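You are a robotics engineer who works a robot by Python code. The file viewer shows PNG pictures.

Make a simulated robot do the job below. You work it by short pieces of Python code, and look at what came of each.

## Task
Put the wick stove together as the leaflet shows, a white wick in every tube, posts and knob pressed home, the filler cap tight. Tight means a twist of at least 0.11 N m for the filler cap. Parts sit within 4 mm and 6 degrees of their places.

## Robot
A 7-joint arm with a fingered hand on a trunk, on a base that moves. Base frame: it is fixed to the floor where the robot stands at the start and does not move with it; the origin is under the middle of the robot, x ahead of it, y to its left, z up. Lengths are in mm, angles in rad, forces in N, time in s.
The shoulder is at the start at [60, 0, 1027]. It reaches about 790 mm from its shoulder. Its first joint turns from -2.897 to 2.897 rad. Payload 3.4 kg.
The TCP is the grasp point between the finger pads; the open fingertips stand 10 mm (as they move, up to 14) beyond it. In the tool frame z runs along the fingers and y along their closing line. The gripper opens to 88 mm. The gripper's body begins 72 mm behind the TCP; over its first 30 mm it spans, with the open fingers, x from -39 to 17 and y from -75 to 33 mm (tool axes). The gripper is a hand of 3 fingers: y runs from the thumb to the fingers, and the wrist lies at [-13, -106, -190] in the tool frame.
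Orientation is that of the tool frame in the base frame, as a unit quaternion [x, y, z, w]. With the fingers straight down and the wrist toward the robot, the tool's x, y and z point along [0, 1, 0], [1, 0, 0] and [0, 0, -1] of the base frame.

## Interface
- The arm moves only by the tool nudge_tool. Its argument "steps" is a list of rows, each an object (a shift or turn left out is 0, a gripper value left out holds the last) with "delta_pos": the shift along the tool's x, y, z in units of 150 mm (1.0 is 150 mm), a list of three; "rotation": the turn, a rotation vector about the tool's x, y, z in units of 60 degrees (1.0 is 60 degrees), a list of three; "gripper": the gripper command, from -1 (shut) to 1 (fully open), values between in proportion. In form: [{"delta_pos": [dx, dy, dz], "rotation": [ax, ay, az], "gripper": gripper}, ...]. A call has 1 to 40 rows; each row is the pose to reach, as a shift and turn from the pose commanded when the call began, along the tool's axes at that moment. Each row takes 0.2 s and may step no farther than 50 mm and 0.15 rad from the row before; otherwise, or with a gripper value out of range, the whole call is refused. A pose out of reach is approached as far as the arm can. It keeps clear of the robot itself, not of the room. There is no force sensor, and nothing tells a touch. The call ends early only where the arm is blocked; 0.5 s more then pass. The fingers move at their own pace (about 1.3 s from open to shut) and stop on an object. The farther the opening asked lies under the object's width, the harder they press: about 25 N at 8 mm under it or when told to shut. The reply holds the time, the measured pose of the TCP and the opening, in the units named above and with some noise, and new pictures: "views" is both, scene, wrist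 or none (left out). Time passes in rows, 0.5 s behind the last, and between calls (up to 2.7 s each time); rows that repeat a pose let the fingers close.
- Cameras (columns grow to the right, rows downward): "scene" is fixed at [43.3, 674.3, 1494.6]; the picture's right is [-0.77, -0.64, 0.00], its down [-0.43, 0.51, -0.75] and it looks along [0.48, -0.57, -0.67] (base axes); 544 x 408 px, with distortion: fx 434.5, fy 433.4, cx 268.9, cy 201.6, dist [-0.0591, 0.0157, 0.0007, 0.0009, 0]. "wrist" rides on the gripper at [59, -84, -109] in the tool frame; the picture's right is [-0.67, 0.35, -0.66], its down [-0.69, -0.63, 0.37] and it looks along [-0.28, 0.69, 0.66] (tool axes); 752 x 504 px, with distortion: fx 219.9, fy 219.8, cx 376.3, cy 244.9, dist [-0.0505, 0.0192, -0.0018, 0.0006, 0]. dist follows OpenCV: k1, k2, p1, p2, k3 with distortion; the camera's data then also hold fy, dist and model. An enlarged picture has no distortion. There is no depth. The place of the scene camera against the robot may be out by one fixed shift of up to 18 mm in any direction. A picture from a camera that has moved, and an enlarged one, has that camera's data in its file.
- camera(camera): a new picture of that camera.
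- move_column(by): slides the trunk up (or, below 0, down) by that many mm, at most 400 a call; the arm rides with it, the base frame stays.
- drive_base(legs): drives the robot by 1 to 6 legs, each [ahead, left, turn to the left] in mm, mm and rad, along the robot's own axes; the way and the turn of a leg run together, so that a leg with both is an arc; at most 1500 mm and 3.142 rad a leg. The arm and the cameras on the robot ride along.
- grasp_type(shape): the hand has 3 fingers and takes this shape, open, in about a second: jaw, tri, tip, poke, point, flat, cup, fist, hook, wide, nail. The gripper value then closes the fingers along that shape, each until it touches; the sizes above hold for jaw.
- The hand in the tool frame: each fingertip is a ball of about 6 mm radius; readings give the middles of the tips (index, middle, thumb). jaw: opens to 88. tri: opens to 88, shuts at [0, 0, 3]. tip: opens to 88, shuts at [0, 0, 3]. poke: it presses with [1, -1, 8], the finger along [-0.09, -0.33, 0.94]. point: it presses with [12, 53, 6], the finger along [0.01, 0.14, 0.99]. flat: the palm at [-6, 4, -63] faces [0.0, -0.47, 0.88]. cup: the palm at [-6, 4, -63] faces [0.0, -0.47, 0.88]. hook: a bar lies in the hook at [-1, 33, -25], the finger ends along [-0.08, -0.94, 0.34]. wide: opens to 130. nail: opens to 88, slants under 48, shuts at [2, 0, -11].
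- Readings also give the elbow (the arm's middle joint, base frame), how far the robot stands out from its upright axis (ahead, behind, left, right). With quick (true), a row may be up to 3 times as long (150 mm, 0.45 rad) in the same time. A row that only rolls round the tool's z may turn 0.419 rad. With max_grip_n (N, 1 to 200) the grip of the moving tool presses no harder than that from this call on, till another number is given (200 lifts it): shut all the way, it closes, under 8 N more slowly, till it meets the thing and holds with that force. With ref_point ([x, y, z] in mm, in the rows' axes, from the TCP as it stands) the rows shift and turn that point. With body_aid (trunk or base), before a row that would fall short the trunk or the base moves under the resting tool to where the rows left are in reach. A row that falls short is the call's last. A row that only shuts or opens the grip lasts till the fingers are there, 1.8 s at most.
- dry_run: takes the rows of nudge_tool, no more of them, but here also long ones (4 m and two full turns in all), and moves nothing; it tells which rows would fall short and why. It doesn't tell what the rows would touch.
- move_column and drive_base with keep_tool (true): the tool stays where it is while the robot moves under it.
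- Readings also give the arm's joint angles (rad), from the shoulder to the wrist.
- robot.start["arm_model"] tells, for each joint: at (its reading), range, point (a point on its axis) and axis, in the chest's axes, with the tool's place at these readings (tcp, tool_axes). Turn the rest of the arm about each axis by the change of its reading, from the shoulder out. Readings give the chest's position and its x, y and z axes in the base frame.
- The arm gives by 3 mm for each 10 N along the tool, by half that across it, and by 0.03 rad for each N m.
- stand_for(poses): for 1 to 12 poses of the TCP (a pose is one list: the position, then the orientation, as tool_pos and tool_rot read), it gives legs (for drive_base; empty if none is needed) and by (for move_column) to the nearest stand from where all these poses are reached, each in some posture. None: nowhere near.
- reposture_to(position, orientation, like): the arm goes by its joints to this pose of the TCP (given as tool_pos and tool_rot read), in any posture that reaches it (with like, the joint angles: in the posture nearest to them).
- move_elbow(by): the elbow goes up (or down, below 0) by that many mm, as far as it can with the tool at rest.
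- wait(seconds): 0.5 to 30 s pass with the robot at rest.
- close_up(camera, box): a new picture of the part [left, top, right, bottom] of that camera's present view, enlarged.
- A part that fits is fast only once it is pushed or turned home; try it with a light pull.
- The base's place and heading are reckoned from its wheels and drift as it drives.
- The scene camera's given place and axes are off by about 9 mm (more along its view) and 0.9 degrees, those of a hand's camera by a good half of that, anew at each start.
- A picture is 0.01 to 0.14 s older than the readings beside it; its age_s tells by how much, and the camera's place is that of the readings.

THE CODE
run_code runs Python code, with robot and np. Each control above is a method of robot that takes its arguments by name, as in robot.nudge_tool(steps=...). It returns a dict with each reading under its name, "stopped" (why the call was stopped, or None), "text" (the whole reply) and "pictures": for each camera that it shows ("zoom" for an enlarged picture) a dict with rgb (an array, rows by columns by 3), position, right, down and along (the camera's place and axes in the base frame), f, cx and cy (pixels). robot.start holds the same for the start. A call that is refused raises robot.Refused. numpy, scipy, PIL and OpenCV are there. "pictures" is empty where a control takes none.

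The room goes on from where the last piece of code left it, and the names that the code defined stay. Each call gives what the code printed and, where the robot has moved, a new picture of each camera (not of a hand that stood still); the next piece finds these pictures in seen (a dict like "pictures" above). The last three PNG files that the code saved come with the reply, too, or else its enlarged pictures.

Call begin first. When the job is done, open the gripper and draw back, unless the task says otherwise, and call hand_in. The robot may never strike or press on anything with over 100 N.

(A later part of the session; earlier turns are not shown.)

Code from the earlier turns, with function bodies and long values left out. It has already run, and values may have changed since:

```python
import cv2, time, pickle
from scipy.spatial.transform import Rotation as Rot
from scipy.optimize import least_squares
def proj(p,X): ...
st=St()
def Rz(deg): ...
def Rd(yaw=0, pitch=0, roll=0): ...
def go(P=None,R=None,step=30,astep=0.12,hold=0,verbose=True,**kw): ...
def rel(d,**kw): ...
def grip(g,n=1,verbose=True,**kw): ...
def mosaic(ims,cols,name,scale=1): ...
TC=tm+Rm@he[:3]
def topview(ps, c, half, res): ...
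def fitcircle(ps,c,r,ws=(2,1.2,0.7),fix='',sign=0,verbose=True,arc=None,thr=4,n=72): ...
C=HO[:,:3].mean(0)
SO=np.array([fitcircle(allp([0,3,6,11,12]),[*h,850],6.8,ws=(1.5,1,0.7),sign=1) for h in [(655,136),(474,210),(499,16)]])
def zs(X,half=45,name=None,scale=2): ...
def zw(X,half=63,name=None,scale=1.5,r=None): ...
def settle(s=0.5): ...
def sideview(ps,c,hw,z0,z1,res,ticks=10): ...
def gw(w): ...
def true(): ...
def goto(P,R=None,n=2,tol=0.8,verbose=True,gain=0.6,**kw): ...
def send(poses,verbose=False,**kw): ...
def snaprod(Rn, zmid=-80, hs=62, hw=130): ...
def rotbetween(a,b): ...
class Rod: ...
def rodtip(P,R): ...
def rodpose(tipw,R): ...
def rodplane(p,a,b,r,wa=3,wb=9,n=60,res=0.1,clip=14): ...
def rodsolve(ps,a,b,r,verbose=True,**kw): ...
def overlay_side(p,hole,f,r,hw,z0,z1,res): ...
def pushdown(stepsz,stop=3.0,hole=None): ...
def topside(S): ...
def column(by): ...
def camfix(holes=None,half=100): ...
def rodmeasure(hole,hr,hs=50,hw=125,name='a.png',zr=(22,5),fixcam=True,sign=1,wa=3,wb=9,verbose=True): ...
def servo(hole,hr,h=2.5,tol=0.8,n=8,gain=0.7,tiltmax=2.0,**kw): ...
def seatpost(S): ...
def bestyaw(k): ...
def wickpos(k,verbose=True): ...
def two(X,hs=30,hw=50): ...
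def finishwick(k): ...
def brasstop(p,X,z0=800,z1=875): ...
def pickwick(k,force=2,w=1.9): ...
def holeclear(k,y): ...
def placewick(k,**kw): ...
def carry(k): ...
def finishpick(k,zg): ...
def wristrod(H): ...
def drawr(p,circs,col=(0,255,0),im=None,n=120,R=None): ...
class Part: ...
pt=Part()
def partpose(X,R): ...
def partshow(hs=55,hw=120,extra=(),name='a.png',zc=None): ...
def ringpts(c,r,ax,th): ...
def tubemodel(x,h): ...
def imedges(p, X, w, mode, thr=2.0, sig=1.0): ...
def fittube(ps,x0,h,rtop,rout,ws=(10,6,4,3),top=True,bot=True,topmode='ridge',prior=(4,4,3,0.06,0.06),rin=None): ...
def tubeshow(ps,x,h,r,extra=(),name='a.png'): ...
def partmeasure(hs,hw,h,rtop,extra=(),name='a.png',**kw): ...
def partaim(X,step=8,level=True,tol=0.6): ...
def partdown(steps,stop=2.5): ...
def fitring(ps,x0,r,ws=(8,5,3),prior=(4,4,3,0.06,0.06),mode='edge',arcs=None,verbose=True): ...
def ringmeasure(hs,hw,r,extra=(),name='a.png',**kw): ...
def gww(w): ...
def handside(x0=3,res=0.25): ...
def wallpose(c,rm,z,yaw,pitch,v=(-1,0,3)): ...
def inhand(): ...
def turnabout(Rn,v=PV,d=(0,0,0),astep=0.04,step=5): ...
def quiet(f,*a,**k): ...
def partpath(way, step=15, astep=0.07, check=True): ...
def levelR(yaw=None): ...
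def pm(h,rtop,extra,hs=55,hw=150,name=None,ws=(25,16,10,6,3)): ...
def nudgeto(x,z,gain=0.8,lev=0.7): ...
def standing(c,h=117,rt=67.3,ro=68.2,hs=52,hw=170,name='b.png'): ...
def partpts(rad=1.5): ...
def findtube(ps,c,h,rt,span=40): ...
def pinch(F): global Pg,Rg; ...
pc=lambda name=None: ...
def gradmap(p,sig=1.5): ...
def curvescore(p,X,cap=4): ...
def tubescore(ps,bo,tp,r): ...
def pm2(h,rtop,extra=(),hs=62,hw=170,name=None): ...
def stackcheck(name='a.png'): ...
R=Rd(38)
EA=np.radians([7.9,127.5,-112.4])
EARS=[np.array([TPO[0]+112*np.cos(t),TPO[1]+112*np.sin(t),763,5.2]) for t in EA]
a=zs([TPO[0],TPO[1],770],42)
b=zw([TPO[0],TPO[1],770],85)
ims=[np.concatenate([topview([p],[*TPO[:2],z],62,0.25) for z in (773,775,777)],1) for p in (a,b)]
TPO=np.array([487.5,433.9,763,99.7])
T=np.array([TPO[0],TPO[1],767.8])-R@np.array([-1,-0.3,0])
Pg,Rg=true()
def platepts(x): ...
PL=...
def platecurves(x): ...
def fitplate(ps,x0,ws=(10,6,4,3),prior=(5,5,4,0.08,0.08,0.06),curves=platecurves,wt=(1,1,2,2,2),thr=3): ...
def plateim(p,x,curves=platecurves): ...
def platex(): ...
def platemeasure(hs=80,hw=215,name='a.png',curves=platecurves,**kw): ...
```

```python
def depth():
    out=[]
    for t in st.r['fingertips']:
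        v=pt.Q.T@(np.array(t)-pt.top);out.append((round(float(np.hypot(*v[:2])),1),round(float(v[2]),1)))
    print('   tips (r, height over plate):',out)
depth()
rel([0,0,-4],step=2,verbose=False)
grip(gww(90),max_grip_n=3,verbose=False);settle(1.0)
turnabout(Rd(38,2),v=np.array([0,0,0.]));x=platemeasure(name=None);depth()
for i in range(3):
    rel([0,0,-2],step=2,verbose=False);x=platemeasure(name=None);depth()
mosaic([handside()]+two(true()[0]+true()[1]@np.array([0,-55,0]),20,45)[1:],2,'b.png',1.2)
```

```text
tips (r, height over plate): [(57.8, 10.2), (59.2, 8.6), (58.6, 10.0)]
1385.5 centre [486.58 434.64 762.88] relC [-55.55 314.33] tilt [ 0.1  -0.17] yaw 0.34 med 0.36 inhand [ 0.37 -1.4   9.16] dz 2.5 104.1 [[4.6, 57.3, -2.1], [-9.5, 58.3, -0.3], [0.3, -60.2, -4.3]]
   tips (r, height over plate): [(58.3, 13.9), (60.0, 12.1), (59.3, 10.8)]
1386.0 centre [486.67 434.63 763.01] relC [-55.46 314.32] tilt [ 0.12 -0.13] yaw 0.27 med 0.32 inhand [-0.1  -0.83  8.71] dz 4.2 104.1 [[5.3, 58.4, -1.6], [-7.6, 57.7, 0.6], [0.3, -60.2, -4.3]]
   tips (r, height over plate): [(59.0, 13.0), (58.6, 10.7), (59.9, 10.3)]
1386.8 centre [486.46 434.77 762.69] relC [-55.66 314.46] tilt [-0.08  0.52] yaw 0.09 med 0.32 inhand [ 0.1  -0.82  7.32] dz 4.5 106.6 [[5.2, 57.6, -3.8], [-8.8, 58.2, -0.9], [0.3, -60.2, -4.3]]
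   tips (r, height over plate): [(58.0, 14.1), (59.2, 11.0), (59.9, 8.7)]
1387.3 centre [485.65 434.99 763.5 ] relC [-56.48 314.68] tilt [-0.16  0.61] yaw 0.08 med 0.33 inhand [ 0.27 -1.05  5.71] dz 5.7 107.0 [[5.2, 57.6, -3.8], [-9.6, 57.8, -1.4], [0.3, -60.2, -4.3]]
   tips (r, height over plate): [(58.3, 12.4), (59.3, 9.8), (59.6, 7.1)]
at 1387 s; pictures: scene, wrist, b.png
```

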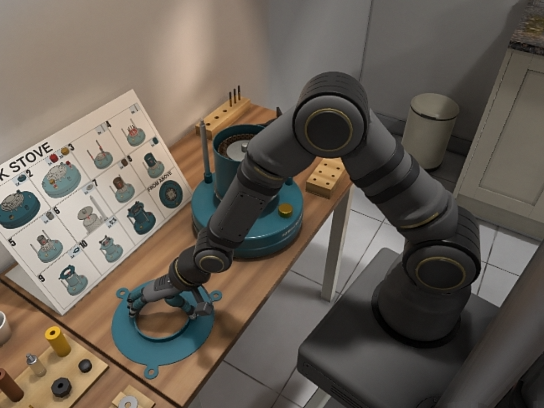

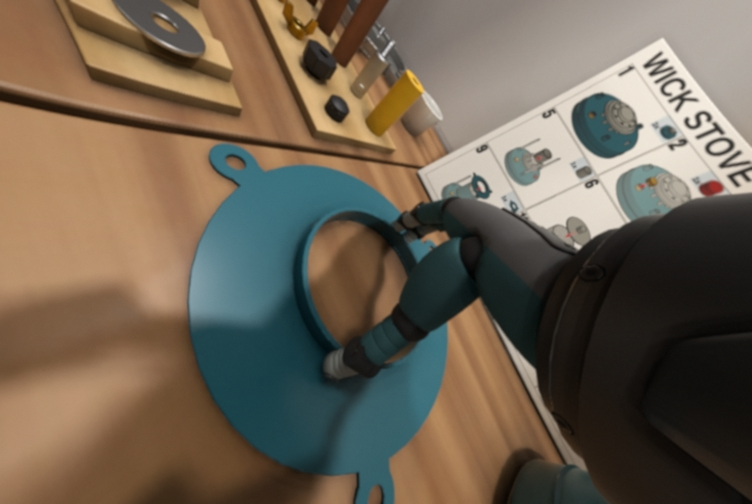

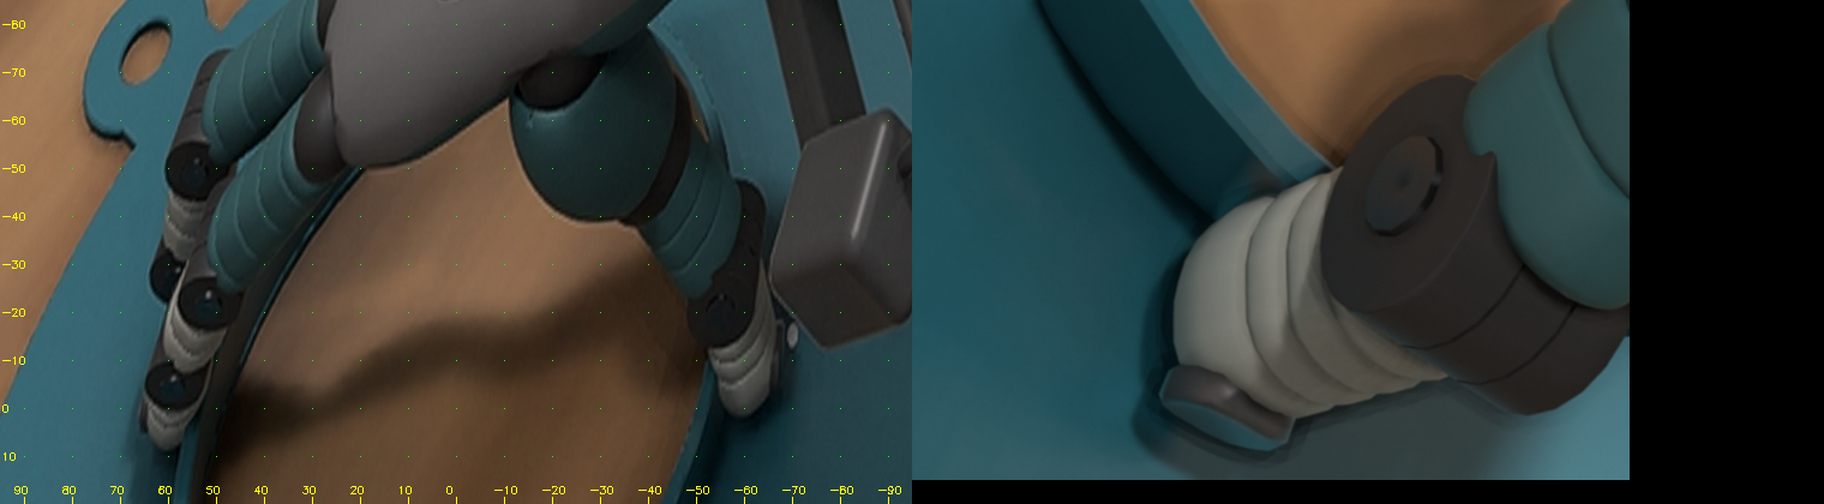

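```python
rel([0,0,4],step=2,verbose=False)
grip(gww(123),max_grip_n=15,verbose=False);settle()
x=platemeasure(name=None);depth()
R=Rd(38,0.3)
T=np.array([x[0],x[1],767])-R@np.array([-1,0.8,0]);goto(T,R,step=4,tol=0.6)
x=platemeasure(name=None);depth();b0=(true()[0]-st.P)[2]
for i in range(5):
    rel([0,0,-1.8],step=2,verbose=False);x=platemeasure(name=None);depth()
    if (true()[0]-st.P)[2]-b0>1.5: break
mosaic([handside()]+two(true()[0]+true()[1]@np.array([0,-62,-5]),20,45)[1:],2,'b.png',1.2)
```

```text
1389.8 centre [486.56 434.83 763.43] relC [-55.57 314.52] tilt [ 0.09 -0.14] yaw 0.40 med 0.34 inhand [-0.22 -1.59  7.28] dz 3.2 123.8 [[5.1, 67.4, -8.7], [-9.9, 66.5, -8.1], [-0.1, -68.2, -9.8]]
   tips (r, height over plate): [(68.4, 19.3), (68.0, 18.6), (67.4, 13.9)]
at [484.6  435.15 766.03] miss [-0.71  0.02 -0.97] off [3.4  9.18 2.38] aerr [ 0.71 -0.68 -0.39] w 123.8
1391.5 centre [486.74 435.19 754.89] relC [-55.39 314.88] tilt [ 2.37 -3.5 ] yaw 0.39 med 0.61 inhand [-1.3   1.47 11.17] dz 2.2 123.8 [[5.1, 67.4, -8.7], [-9.9, 66.5, -8.1], [-0.1, -68.2, -9.8]]
   tips (r, height over plate): [(66.0, 20.5), (65.1, 21.0), (70.1, 19.6)]
1392.0 centre [486.81 435.59 755.47] relC [-55.32 315.28] tilt [ 1.85 -4.27] yaw 0.83 med 0.65 inhand [-0.82  1.84  9.3 ] dz 2.7 123.8 [[5.1, 67.4, -8.7], [-9.9, 66.5, -8.1], [-0.1, -68.2, -9.8]]
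   tips (r, height over plate): [(65.9, 17.6), (65.1, 18.2), (70.1, 18.9)]
1392.6 centre [486.68 435.37 755.46] relC [-55.44 315.06] tilt [ 1.69 -4.14] yaw 0.79 med 0.66 inhand [-0.41  1.41  7.74] dz 3.0 123.8 [[5.1, 67.4, -8.7], [-9.9, 66.5, -8.1], [-0.1, -68.2, -9.8]]
   tips (r, height over plate): [(66.3, 16.1), (65.6, 16.6), (69.6, 17.4)]
1393.3 centre [486.46 435.26 755.5 ] relC [-55.66 314.95] tilt [ 1.68 -3.73] yaw 0.89 med 0.59 inhand [-1.31  2.58  6.36] dz 3.4 123.8 [[5.1, 67.4, -8.7], [-9.9, 66.5, -8.1], [-0.1, -68.2, -9.8]]
   tips (r, height over plate): [(65.2, 14.9), (64.3, 15.3), (70.9, 15.7)]
1393.9 centre [486.79 435.31 755.26] relC [-55.33 315.  ] tilt [ 1.67 -4.16] yaw 0.79 med 0.65 inhand [-0.95  1.9   5.82] dz 4.4 123.8 [[5.1, 67.4, -8.7], [-9.9, 66.5, -8.1], [-0.1, -68.2, -9.8]]
   tips (r, height over plate): [(65.9, 13.9), (65.1, 14.4), (70.1, 15.6)]
at 1394 s; pictures: scene, wrist, b.png
```

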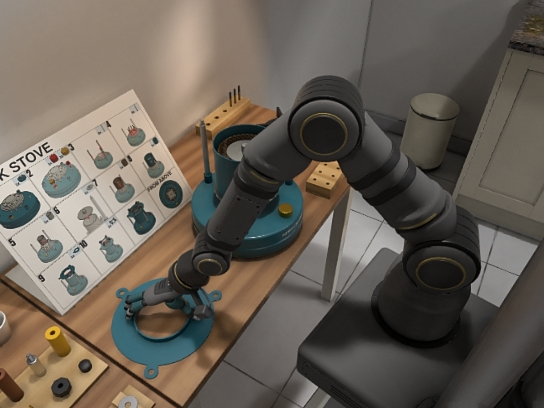

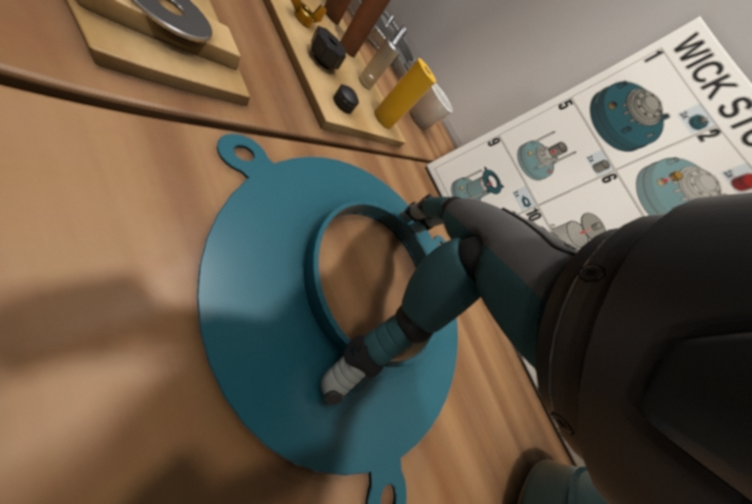

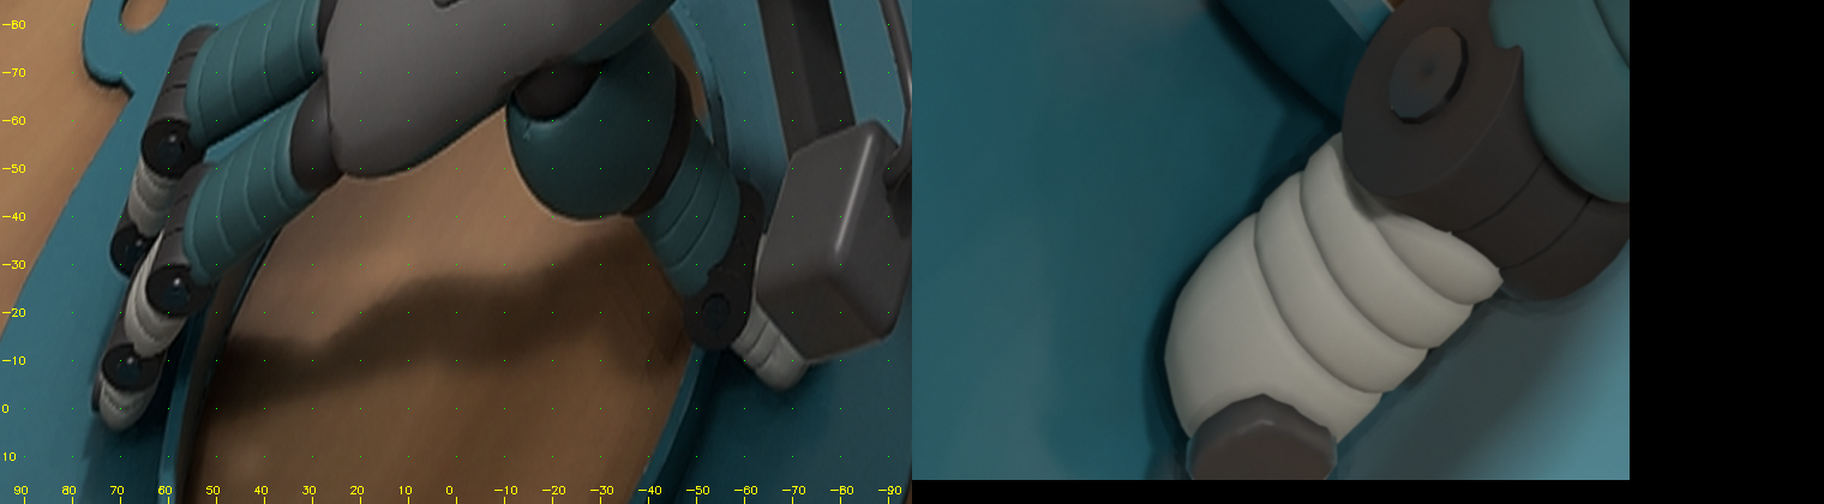

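```python
XT=np.array([486.56,434.83,763,0,0,np.radians(0.4)])
def ontable():
    P,R=true();pt.top=R.T@(XT[:3]-P);pt.Q=R.T@platepts(XT);print('TCP z %.1f dz %.1f'%(P[2],(P-st.P)[2]),st.r['width'],end='');depth()
ontable()
for w,dz in ((118,3.5),(113,2.0),(108,1.5)):
    send([(st.P+[0,0,dz],st.R,gww(w))]*2,max_grip_n=6);ontable()
grip(gww(90),max_grip_n=15,verbose=False);settle(1.0);ontable()
x=platemeasure();depth()
mosaic([handside()]+two(true()[0]+true()[1]@np.array([0,-58,-3]),20,45)[1:],2,'b.png',1.2)
```

```text
TCP z 761.0 dz 4.4 123.8   tips (r, height over plate): [(66.0, 8.1), (65.4, 7.4), (69.9, 6.5)]
TCP z 763.8 dz 3.7 122.9   tips (r, height over plate): [(61.9, 8.9), (63.7, 9.2), (66.8, 7.7)]
TCP z 764.8 dz 2.7 122.1   tips (r, height over plate): [(61.8, 9.9), (62.3, 10.1), (65.6, 7.8)]
TCP z 768.4 dz 4.8 113.2   tips (r, height over plate): [(60.4, 11.0), (61.9, 10.7), (60.6, 8.5)]
TCP z 768.5 dz 4.9 108.4   tips (r, height over plate): [(59.3, 11.1), (59.0, 9.9), (58.6, 7.6)]
1398.0 centre [487.61 435.58 763.26] relC [-54.51 315.27] tilt [ 0.02 -0.18] yaw 0.44 med 0.34 inhand [-1.89  2.36  5.28] dz 4.9 108.4 [[5.5, 60.2, -3.9], [-9.6, 59.8, -2.8], [-0.2, -57.3, -3.7]]
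   tips (r, height over plate): [(58.1, 10.7), (57.7, 9.6), (59.9, 7.4)]
at 1398 s; pictures: scene, wrist, a.png, b.png
```

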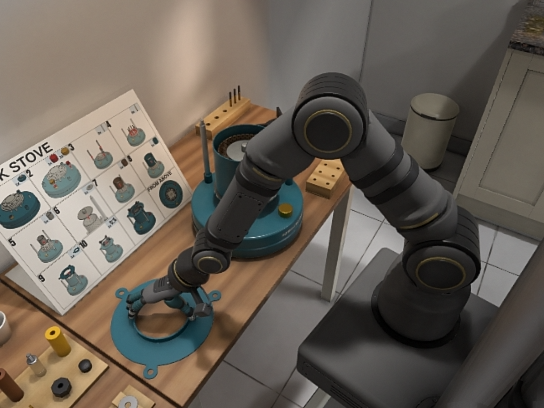

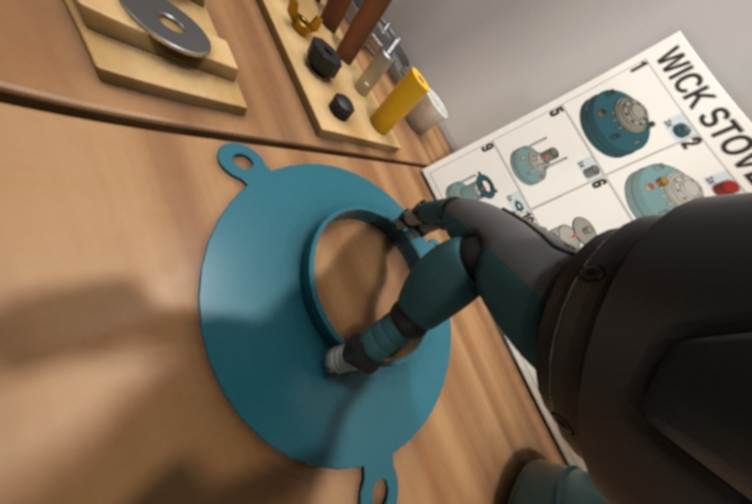

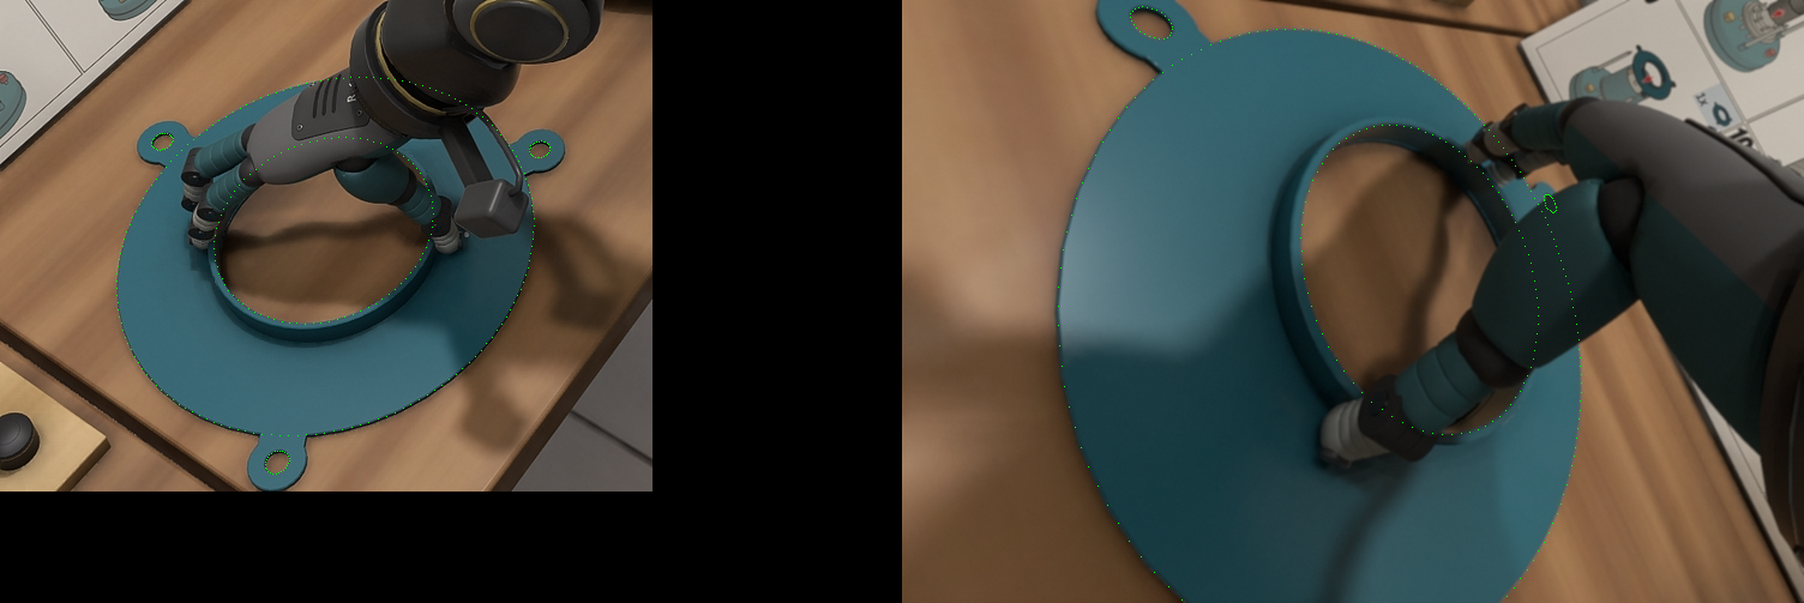

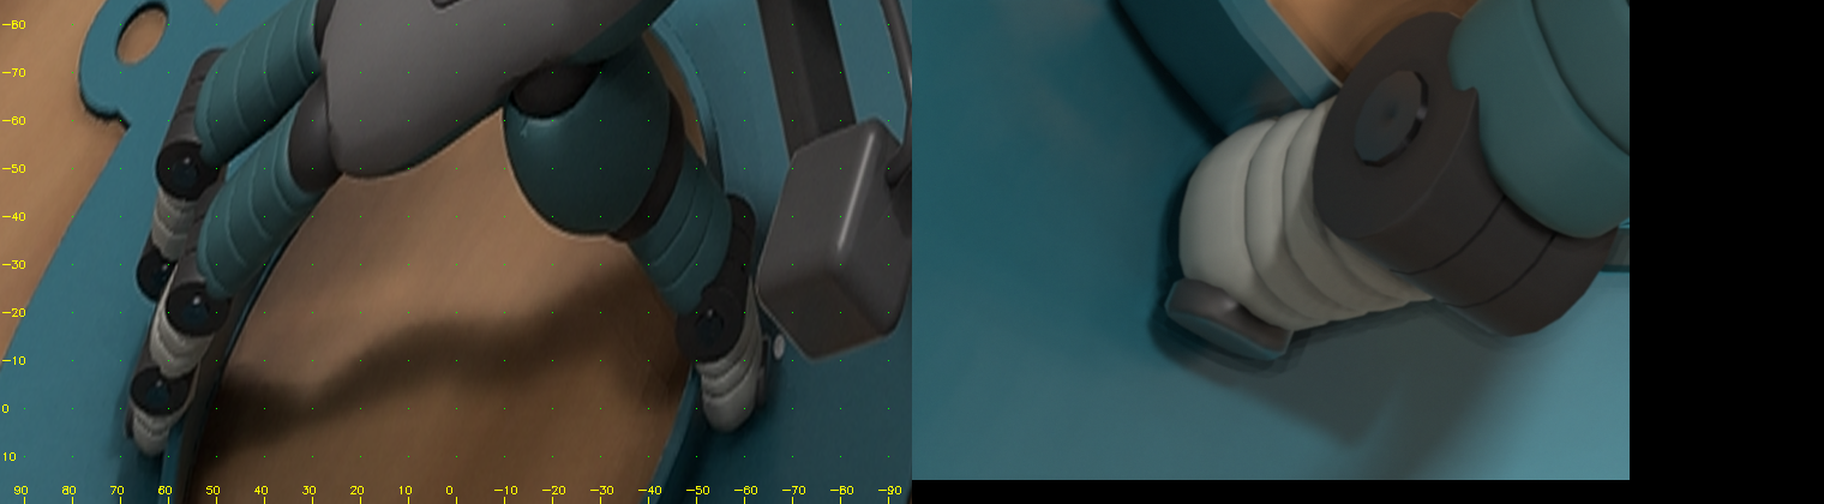

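```python
rel([0,0,3.5],step=2,verbose=False);ontable();x=platemeasure(name=None);depth()
rel([0,0,5],step=2,verbose=False);x=platemeasure(name=None);depth()
for d in ([-25,-30,0],[25,30,0],[0,-35,0],[0,35,0]):
    rel(d,step=9,verbose=False);settle(1.5);x=platemeasure();depth()
```

```text
TCP z 768.0 dz 0.9 108.2   tips (r, height over plate): [(59.9, 10.1), (59.5, 9.2), (58.2, 6.8)]
1398.6 centre [486.93 436.35 763.91] relC [-55.2  316.04] tilt [-0.04  0.8 ] yaw 0.02 med 0.35 inhand [-1.4   1.74  4.09] dz 0.9 108.2 [[4.5, 60.2, -3.6], [-9.6, 59.8, -2.8], [1.1, -57.4, -3.2]]
   tips (r, height over plate): [(58.5, 9.7), (58.4, 8.7), (59.4, 5.4)]
1399.5 centre [487.63 434.42 767.4 ] relC [-54.5  314.11] tilt [0.11 0.8 ] yaw 0.09 med 0.29 inhand [-2.21  1.59  6.21] dz 1.5 108.1 [[4.5, 60.2, -3.6], [-9.6, 59.8, -2.8], [1.2, -57.8, -3.0]]
   tips (r, height over plate): [(58.7, 11.6), (58.4, 10.6), (59.7, 7.5)]
1402.6 centre [462.37 404.36 767.67] relC [-79.76 284.05] tilt [0.5  0.45] yaw 0.36 med 0.31 inhand [-2.05  1.45  5.93] dz 1.5 107.6 [[4.5, 60.2, -3.6], [-9.6, 59.5, -3.0], [-0.3, -56.8, -3.4]]
   tips (r, height over plate): [(58.8, 11.4), (58.2, 10.8), (58.5, 7.5)]
1406.0 centre [487.37 434.68 769.12] relC [-54.76 314.37] tilt [-0.05  1.05] yaw 0.05 med 0.28 inhand [-1.87  1.45  6.38] dz 3.4 108.0 [[4.5, 60.2, -3.6], [-9.6, 59.5, -3.0], [0.7, -56.5, -2.8]]
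   tips (r, height over plate): [(58.7, 11.9), (58.3, 11.1), (58.3, 7.4)]
1408.8 centre [486.14 398.82 768.85] relC [-55.99 278.51] tilt [-0.4  1.6] yaw 0.08 med 0.32 inhand [-2.16  1.62  6.61] dz 3.3 107.1 [[4.6, 60.4, -3.8], [-9.4, 59.8, -2.3], [0.7, -56.5, -2.8]]
   tips (r, height over plate): [(58.8, 12.5), (58.4, 10.6), (58.4, 7.6)]
1411.5 centre [488.11 433.43 768.14] relC [-54.02 313.12] tilt [0.16 0.79] yaw 0.52 med 0.25 inhand [-1.43  2.24  6.73] dz 2.7 108.0 [[5.1, 58.6, -3.4], [-8.7, 59.9, -2.9], [0.2, -56.3, -3.3]]
   tips (r, height over plate): [(56.4, 11.9), (57.8, 11.3), (58.8, 8.2)]
at 1412 s; pictures: scene, wrist, a.png
```

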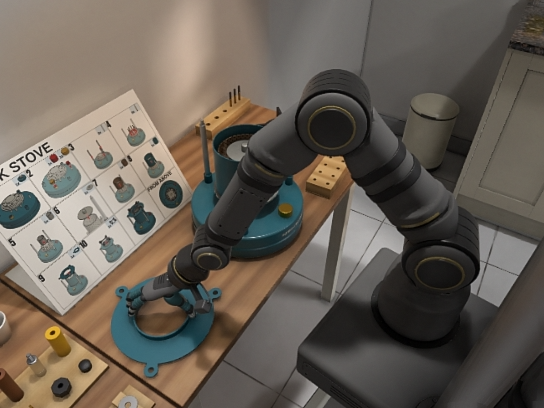

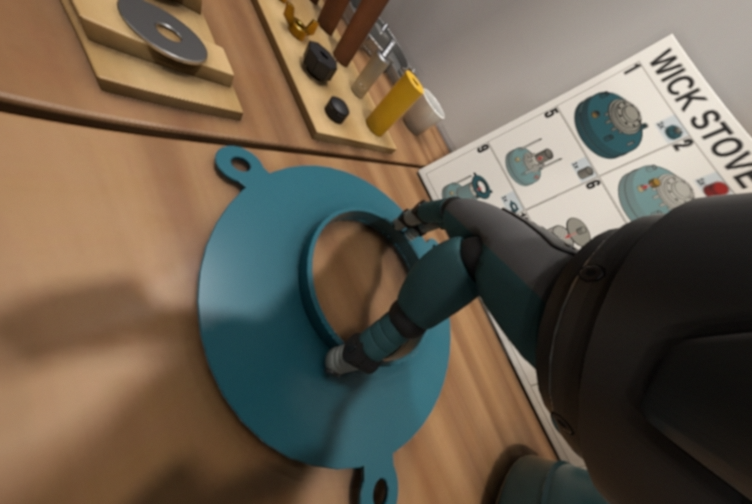

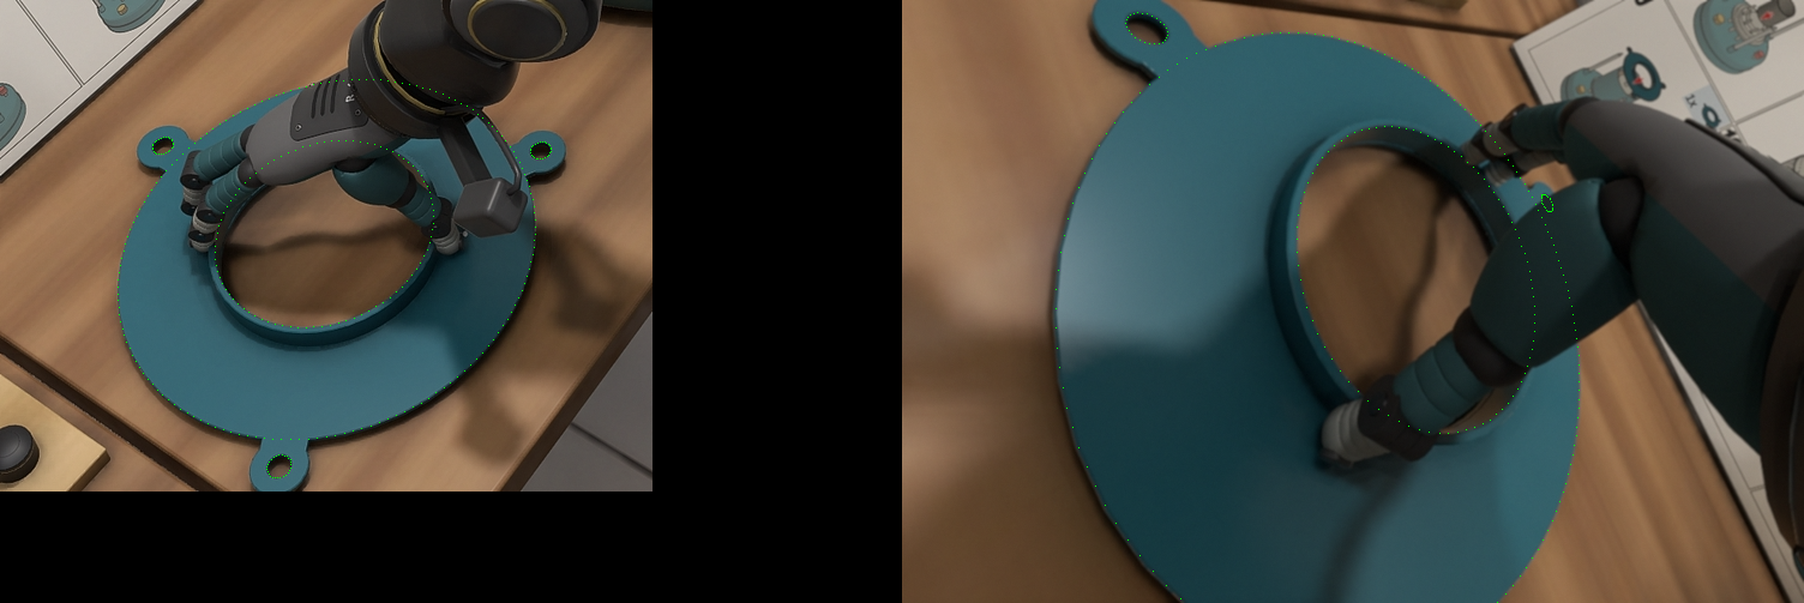

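```python
rel([0,0,-5],step=2,verbose=False);x=platemeasure(name=None)
grip(gww(117),verbose=False);settle();x=platemeasure(name=None);XT=np.array([x[0],x[1],763,0,0,x[5]])
R=Rd(38,-1.3)
T=np.array([x[0],x[1],767])-R@np.array([-1.3,0.8,0]);goto(T,R,step=3,tol=0.6);ontable()
P,Rt=true();print('true pitch',np.degrees(np.arcsin(Rt[2,1])))
rel([0,0,763.3-P[2]],step=2,verbose=False);ontable()
for w,dz in ((112,0.5),(107,0)):
    send([(st.P+[0,0,dz],st.R,gww(w))]*2,max_grip_n=8);ontable()
grip(gww(90),max_grip_n=15,verbose=False);settle(1.0);ontable()
x=platemeasure();depth()
mosaic([handside()]+two(true()[0]+true()[1]@np.array([0,58,-3]),14,30)[:1],2,'b.png',1.2)
```

```text
1412.5 centre [487.19 434.14 764.63] relC [-54.94 313.83] tilt [0.52 0.28] yaw 0.38 med 0.31 inhand [-1.75  1.76  6.65] dz 4.1 108.0 [[5.1, 58.6, -3.4], [-8.7, 59.9, -2.9], [0.2, -56.3, -3.3]]
1414.3 centre [487.33 434.03 763.71] relC [-54.8  313.72] tilt [ 0.08 -0.13] yaw 0.50 med 0.36 inhand [-2.32  1.7   7.59] dz 4.2 117.8 [[4.8, 63.9, -6.7], [-9.6, 65.4, -5.5], [0.1, -64.3, -7.5]]
at [485.46 434.43 766.91] miss [-0.43 -0.13 -0.1 ] off [3.03 8.91 2.64] aerr [ 0.6  -0.72 -0.4 ] w 117.8
TCP z 766.9 dz 2.9 117.8   tips (r, height over plate): [(63.0, 10.2), (64.7, 9.0), (65.5, 11.8)]
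true pitch -0.36348510262483036
TCP z 763.8 dz 3.4 117.8   tips (r, height over plate): [(63.3, 7.2), (65.1, 5.9), (66.1, 9.1)]
TCP z 765.9 dz 5.0 111.4   tips (r, height over plate): [(60.7, 7.1), (62.0, 6.1), (61.6, 8.2)]
TCP z 766.2 dz 5.3 110.5   tips (r, height over plate): [(59.3, 5.6), (62.5, 6.6), (60.5, 8.3)]
TCP z 767.0 dz 6.1 107.5   tips (r, height over plate): [(58.2, 6.8), (59.9, 6.9), (59.9, 7.7)]
1420.2 centre [487.7  433.79 763.31] relC [-54.43 313.48] tilt [ 0.1 -0.1] yaw 0.46 med 0.32 inhand [-1.59  0.38  3.64] dz 6.1 107.5 [[5.4, 58.1, -2.7], [-8.6, 59.7, -2.8], [0.8, -59.6, -3.9]]
   tips (r, height over plate): [(58.1, 6.5), (59.7, 6.6), (60.1, 7.4)]
at 1420 s; pictures: scene, wrist, a.png, b.png
```

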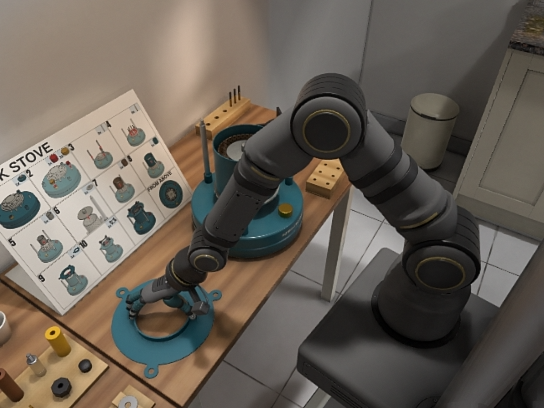

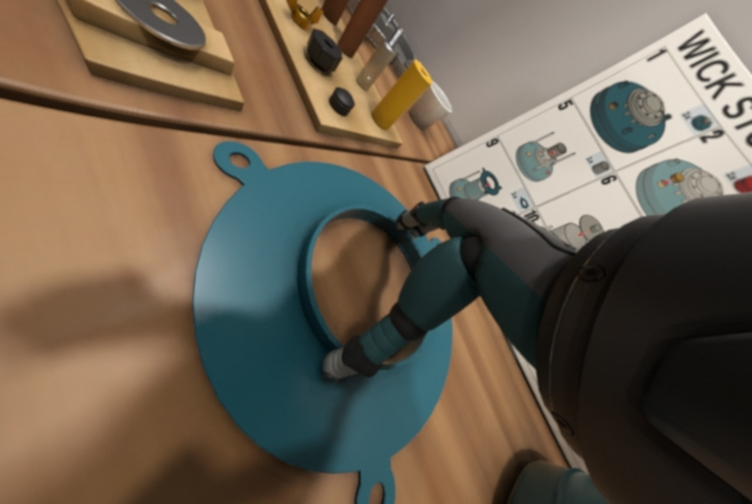

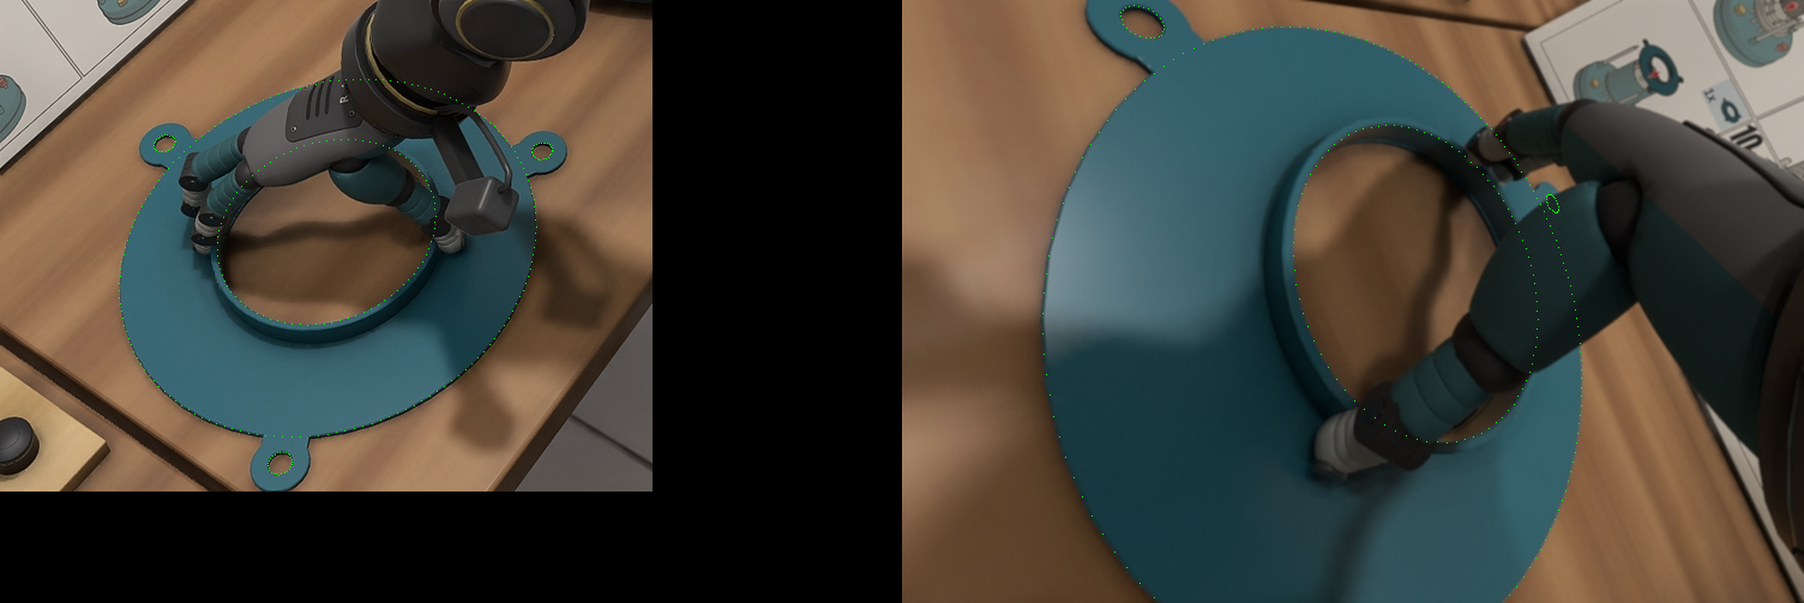

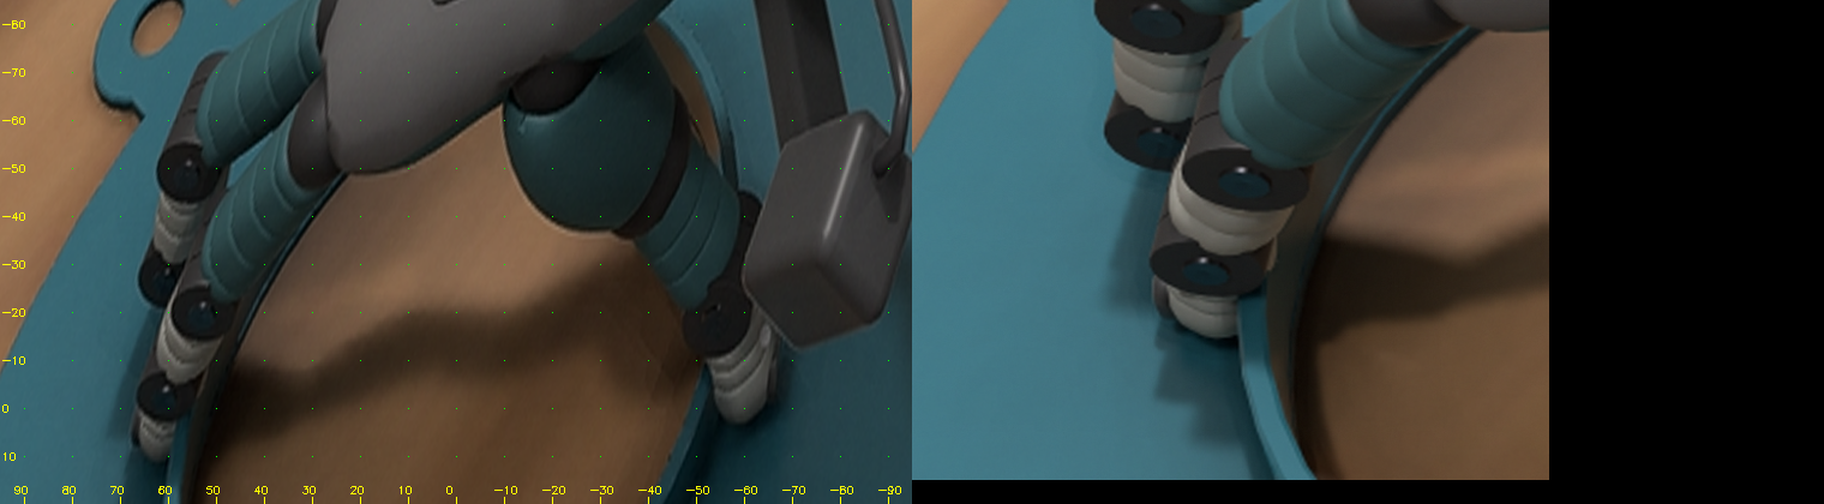

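```python
rel([0,0,4.5],step=2,verbose=False);ontable();x=platemeasure(name=None);depth()
rel([0,0,5],step=2,verbose=False);x=platemeasure(name=None);depth()
for d in ([0,-35,0],[0,35,0]):
    rel(d,step=10,verbose=False);settle(1.5);x=platemeasure();depth()
```

```text
TCP z 768.2 dz 2.8 107.0   tips (r, height over plate): [(57.4, 7.5), (57.5, 7.1), (60.6, 9.6)]
1421.1 centre [486.47 433.36 762.83] relC [-55.66 313.05] tilt [-0.03  0.19] yaw 0.20 med 0.32 inhand [-0.65 -0.04  5.36] dz 2.8 107.0 [[5.4, 58.1, -2.7], [-9.1, 57.9, -2.4], [0.8, -59.6, -3.9]]
   tips (r, height over plate): [(58.5, 7.7), (58.6, 7.3), (59.5, 9.6)]
1422.2 centre [484.82 432.5  764.03] relC [-57.31 312.19] tilt [ 0.01 -0.13] yaw 0.03 med 0.31 inhand [-0.44 -1.58 10.68] dz 4.3 104.0 [[5.2, 55.2, -0.9], [-9.9, 56.4, -1.3], [-0.2, -60.4, -2.9]]
   tips (r, height over plate): [(57.2, 10.9), (58.9, 11.2), (58.6, 14.3)]
1425.2 centre [482.39 399.99 760.29] relC [-59.74 279.68] tilt [-2.62  5.44] yaw -2.17 med 0.66 inhand [ 2.55 -2.88 13.71] dz 3.6 90.6 [[5.2, 50.2, 1.7], [-9.5, 51.0, 3.7], [0.3, -50.8, 0.9]]
   tips (r, height over plate): [(52.9, 12.9), (55.3, 9.3), (48.2, 11.9)]
1427.9 centre [482.86 434.93 758.13] relC [-59.27 314.62] tilt [-3.33  4.76] yaw -1.31 med 0.72 inhand [ 2.72 -2.16 14.89] dz 2.6 90.6 [[5.2, 50.2, 1.7], [-9.5, 51.0, 3.7], [0.3, -50.8, 0.9]]
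   tips (r, height over plate): [(52.4, 13.1), (54.9, 9.5), (48.7, 13.9)]
at 1428 s; pictures: scene, wrist, a.png
```

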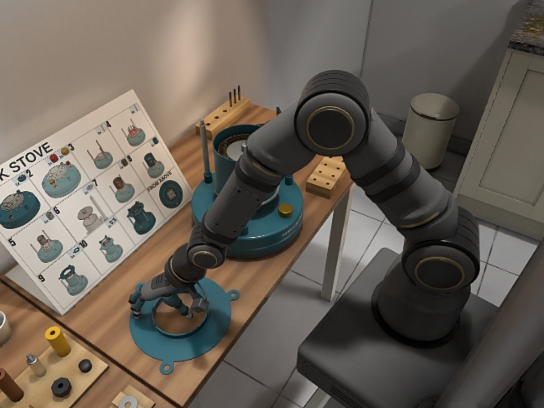

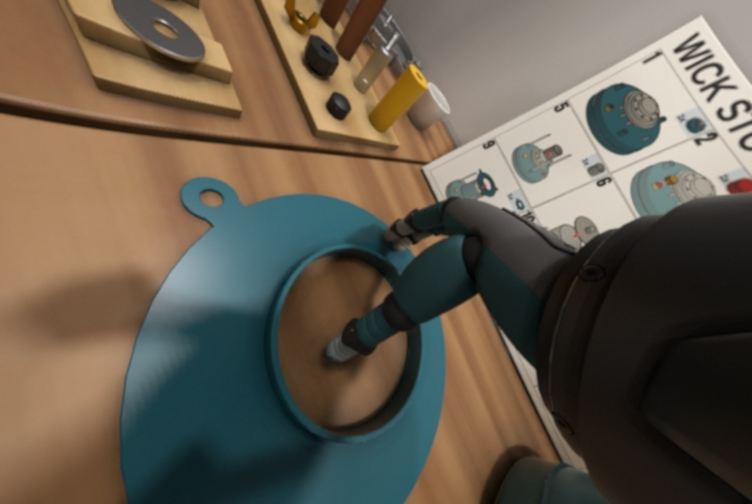

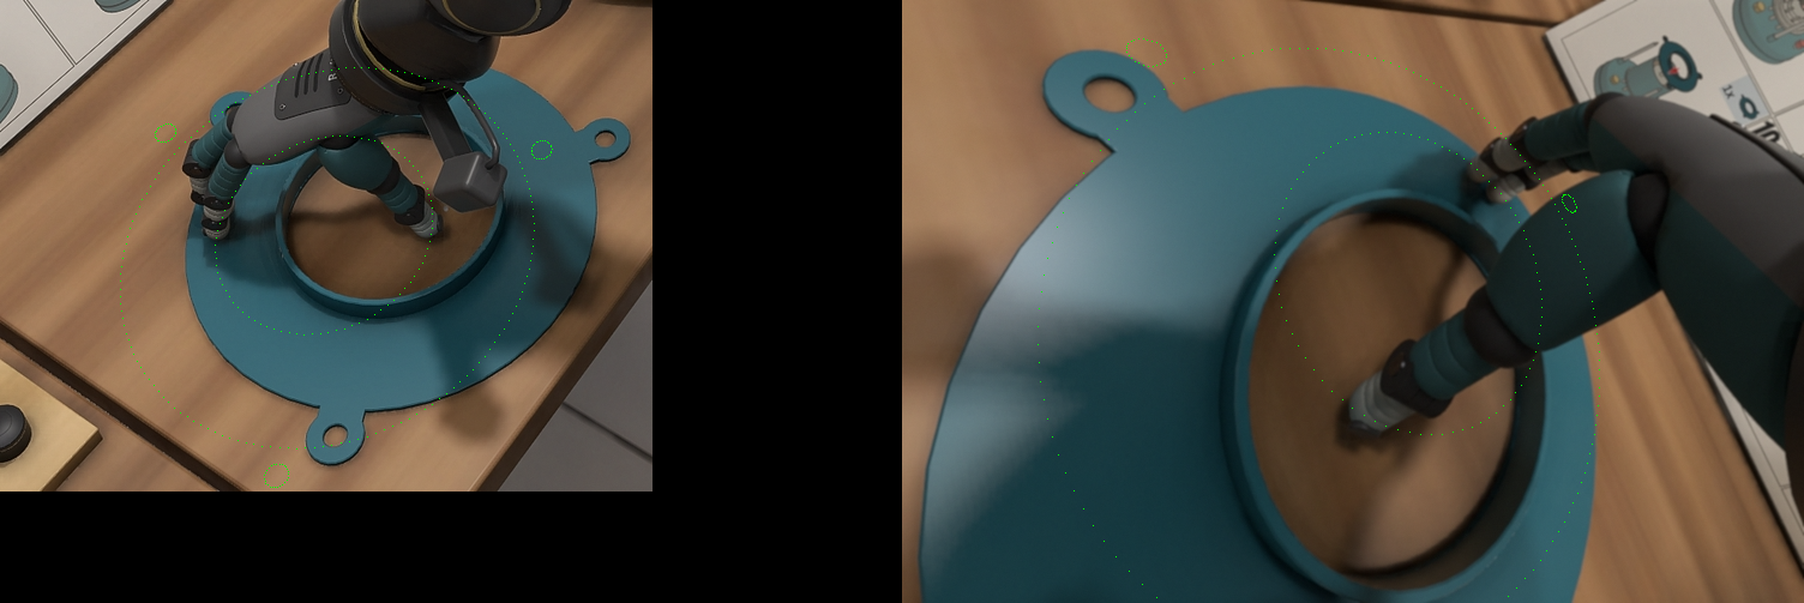

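```python
rel([0,0,30],step=8,verbose=False);grip(gww(120),verbose=False);settle()
def findplate(c,span=30,hs=85,hw=215):
    a=zs([c[0],c[1],763],hs);b=zw([c[0]-15,c[1],763],hw);best=[]
    th=np.linspace(0,2*np.pi,100)
    for dx in np.arange(-span,span+1,1.5):
        for dy in np.arange(-span,span+1,1.5):
            X=ringpts([c[0]+dx,c[1]+dy,763],99.7,[0,0,1],th);best.append((curvescore(a,X)+curvescore(b,X),c[0]+dx,c[1]+dy))
    _,cx,cy=max(best)
    yw=max(np.radians(np.arange(-30,30,0.7)),key=lambda y:sum(curvescore(p,X) for p in (a,b) for X in platecurves(np.array([cx,cy,763,0,0,y]))[2:]))
    x=fitplate([a,b],np.array([cx,cy,763,0,0,yw]),prior=(5,5,0.2,0.002,0.002,0.06));print('plate',x[:3],np.degrees(x[3:]),fitplate.med)
    mosaic([plateim(p,x) for p in (a,b)],2,'a.png',1.2);return x
XT=findplate([470,400])
```

```text
plate [465.54 407.51 762.81] [ 0.04  0.2  -3.08] 0.40224339646290097
at 1431 s; pictures: scene, wrist, a.png
```

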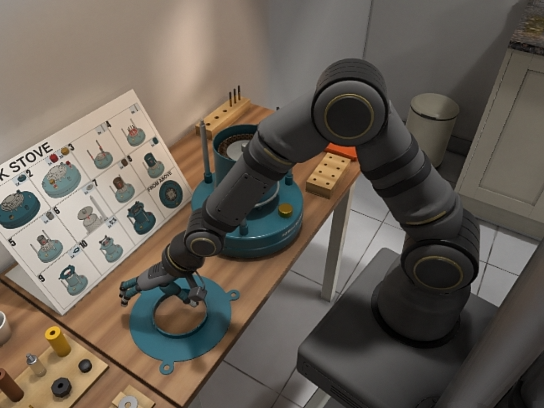

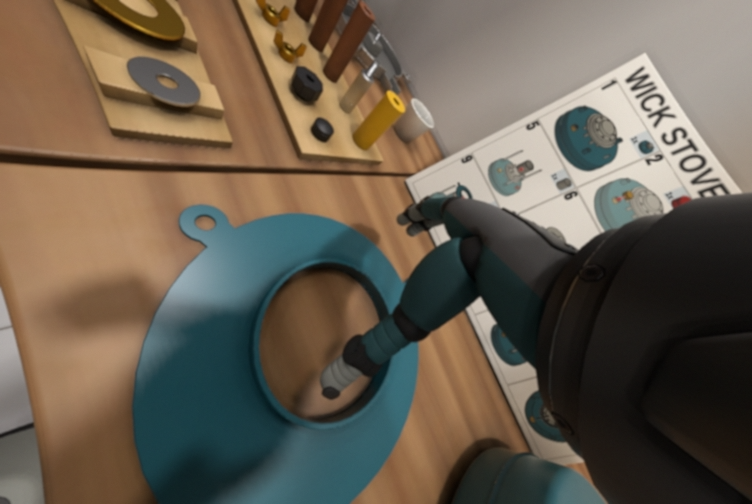

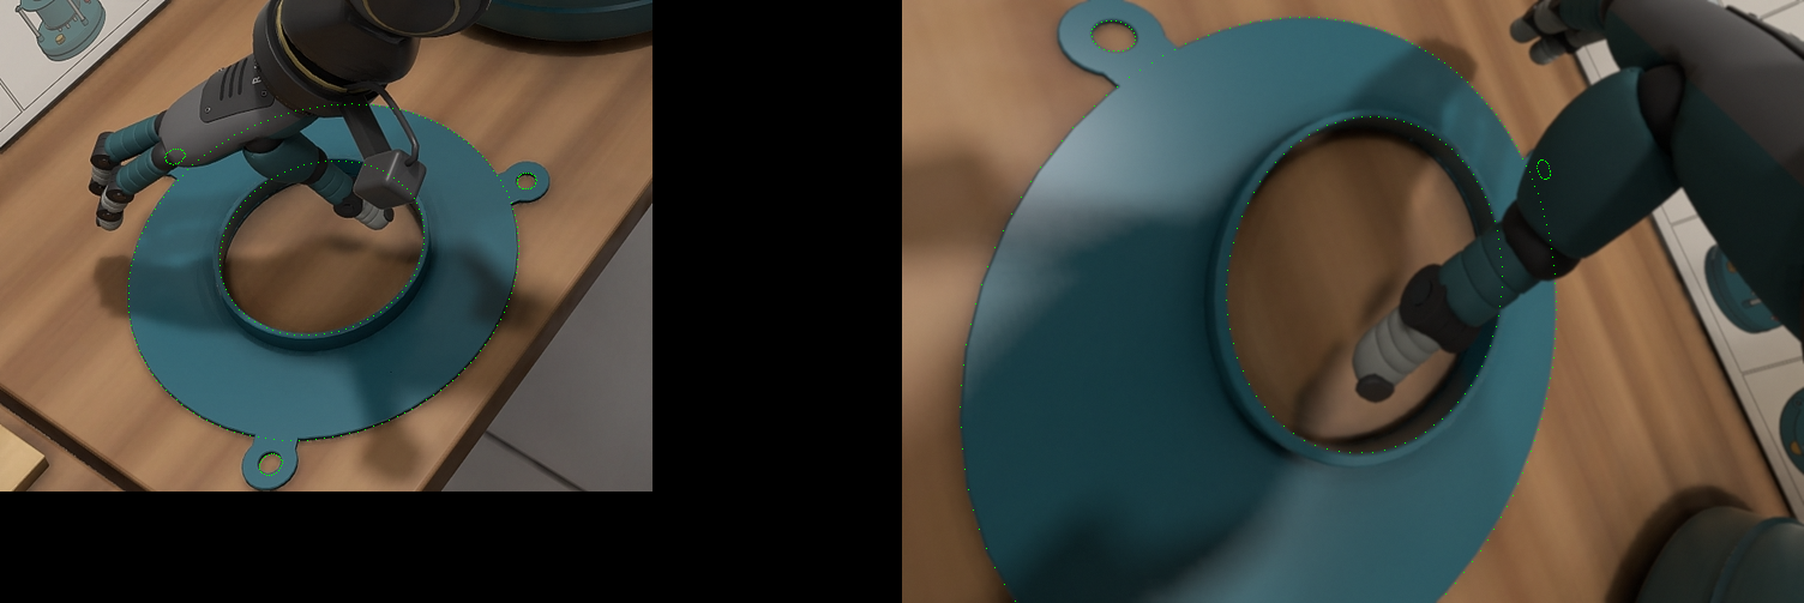

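```python
def plategrip(oy=4.5,pitch=-2.7,z=765.3,F=18,yaw=38):
    R=Rd(yaw,pitch);grip(gww(126),verbose=False)
    T=np.array([XT[0],XT[1],z])-R@np.array([-1.5,oy,0]);T[2]=z
    goto(T+[0,0,20],R,step=10,verbose=False);goto(T,R,step=4,tol=0.6);ontable()
    print('true pitch',np.degrees(np.arcsin(true()[1][2,1])))
    grip(gww(88),max_grip_n=5,verbose=False);settle(0.6);ontable()
    grip(gww(88),max_grip_n=F,verbose=False);settle(1.0);ontable()
    x=platemeasure();depth();return x
x=plategrip()
mosaic([handside()],1,'b.png',1.4)
```

```text
at [460.7  406.66 765.01] miss [-0.38  0.73 -0.29] off [2.93 9.   2.52] aerr [ 0.57 -0.57 -0.43] w 125.3
TCP z 765.0 dz 2.6 125.3   tips (r, height over plate): [(64.9, 9.8), (65.1, 9.4), (73.2, 15.3)]
true pitch -1.9002400412984766
TCP z 768.5 dz 6.0 108.2   tips (r, height over plate): [(56.3, 7.9), (58.4, 7.9), (63.8, 13.3)]
TCP z 769.3 dz 6.9 104.6   tips (r, height over plate): [(54.4, 8.1), (56.3, 8.3), (62.2, 10.6)]
1439.8 centre [462.91 404.94 763.58] relC [-79.22 284.63] tilt [-0.09 -0.14] yaw -2.71 med 0.35 inhand [-1.56 -0.65  5.73] dz 6.9 104.6 [[4.8, 57.0, -2.4], [-9.1, 58.6, -2.6], [0.3, -59.3, -3.3]]
   tips (r, height over plate): [(58.1, 7.0), (59.9, 7.2), (58.5, 10.1)]
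at 1440 s; pictures: scene, wrist, a.png, b.png
```

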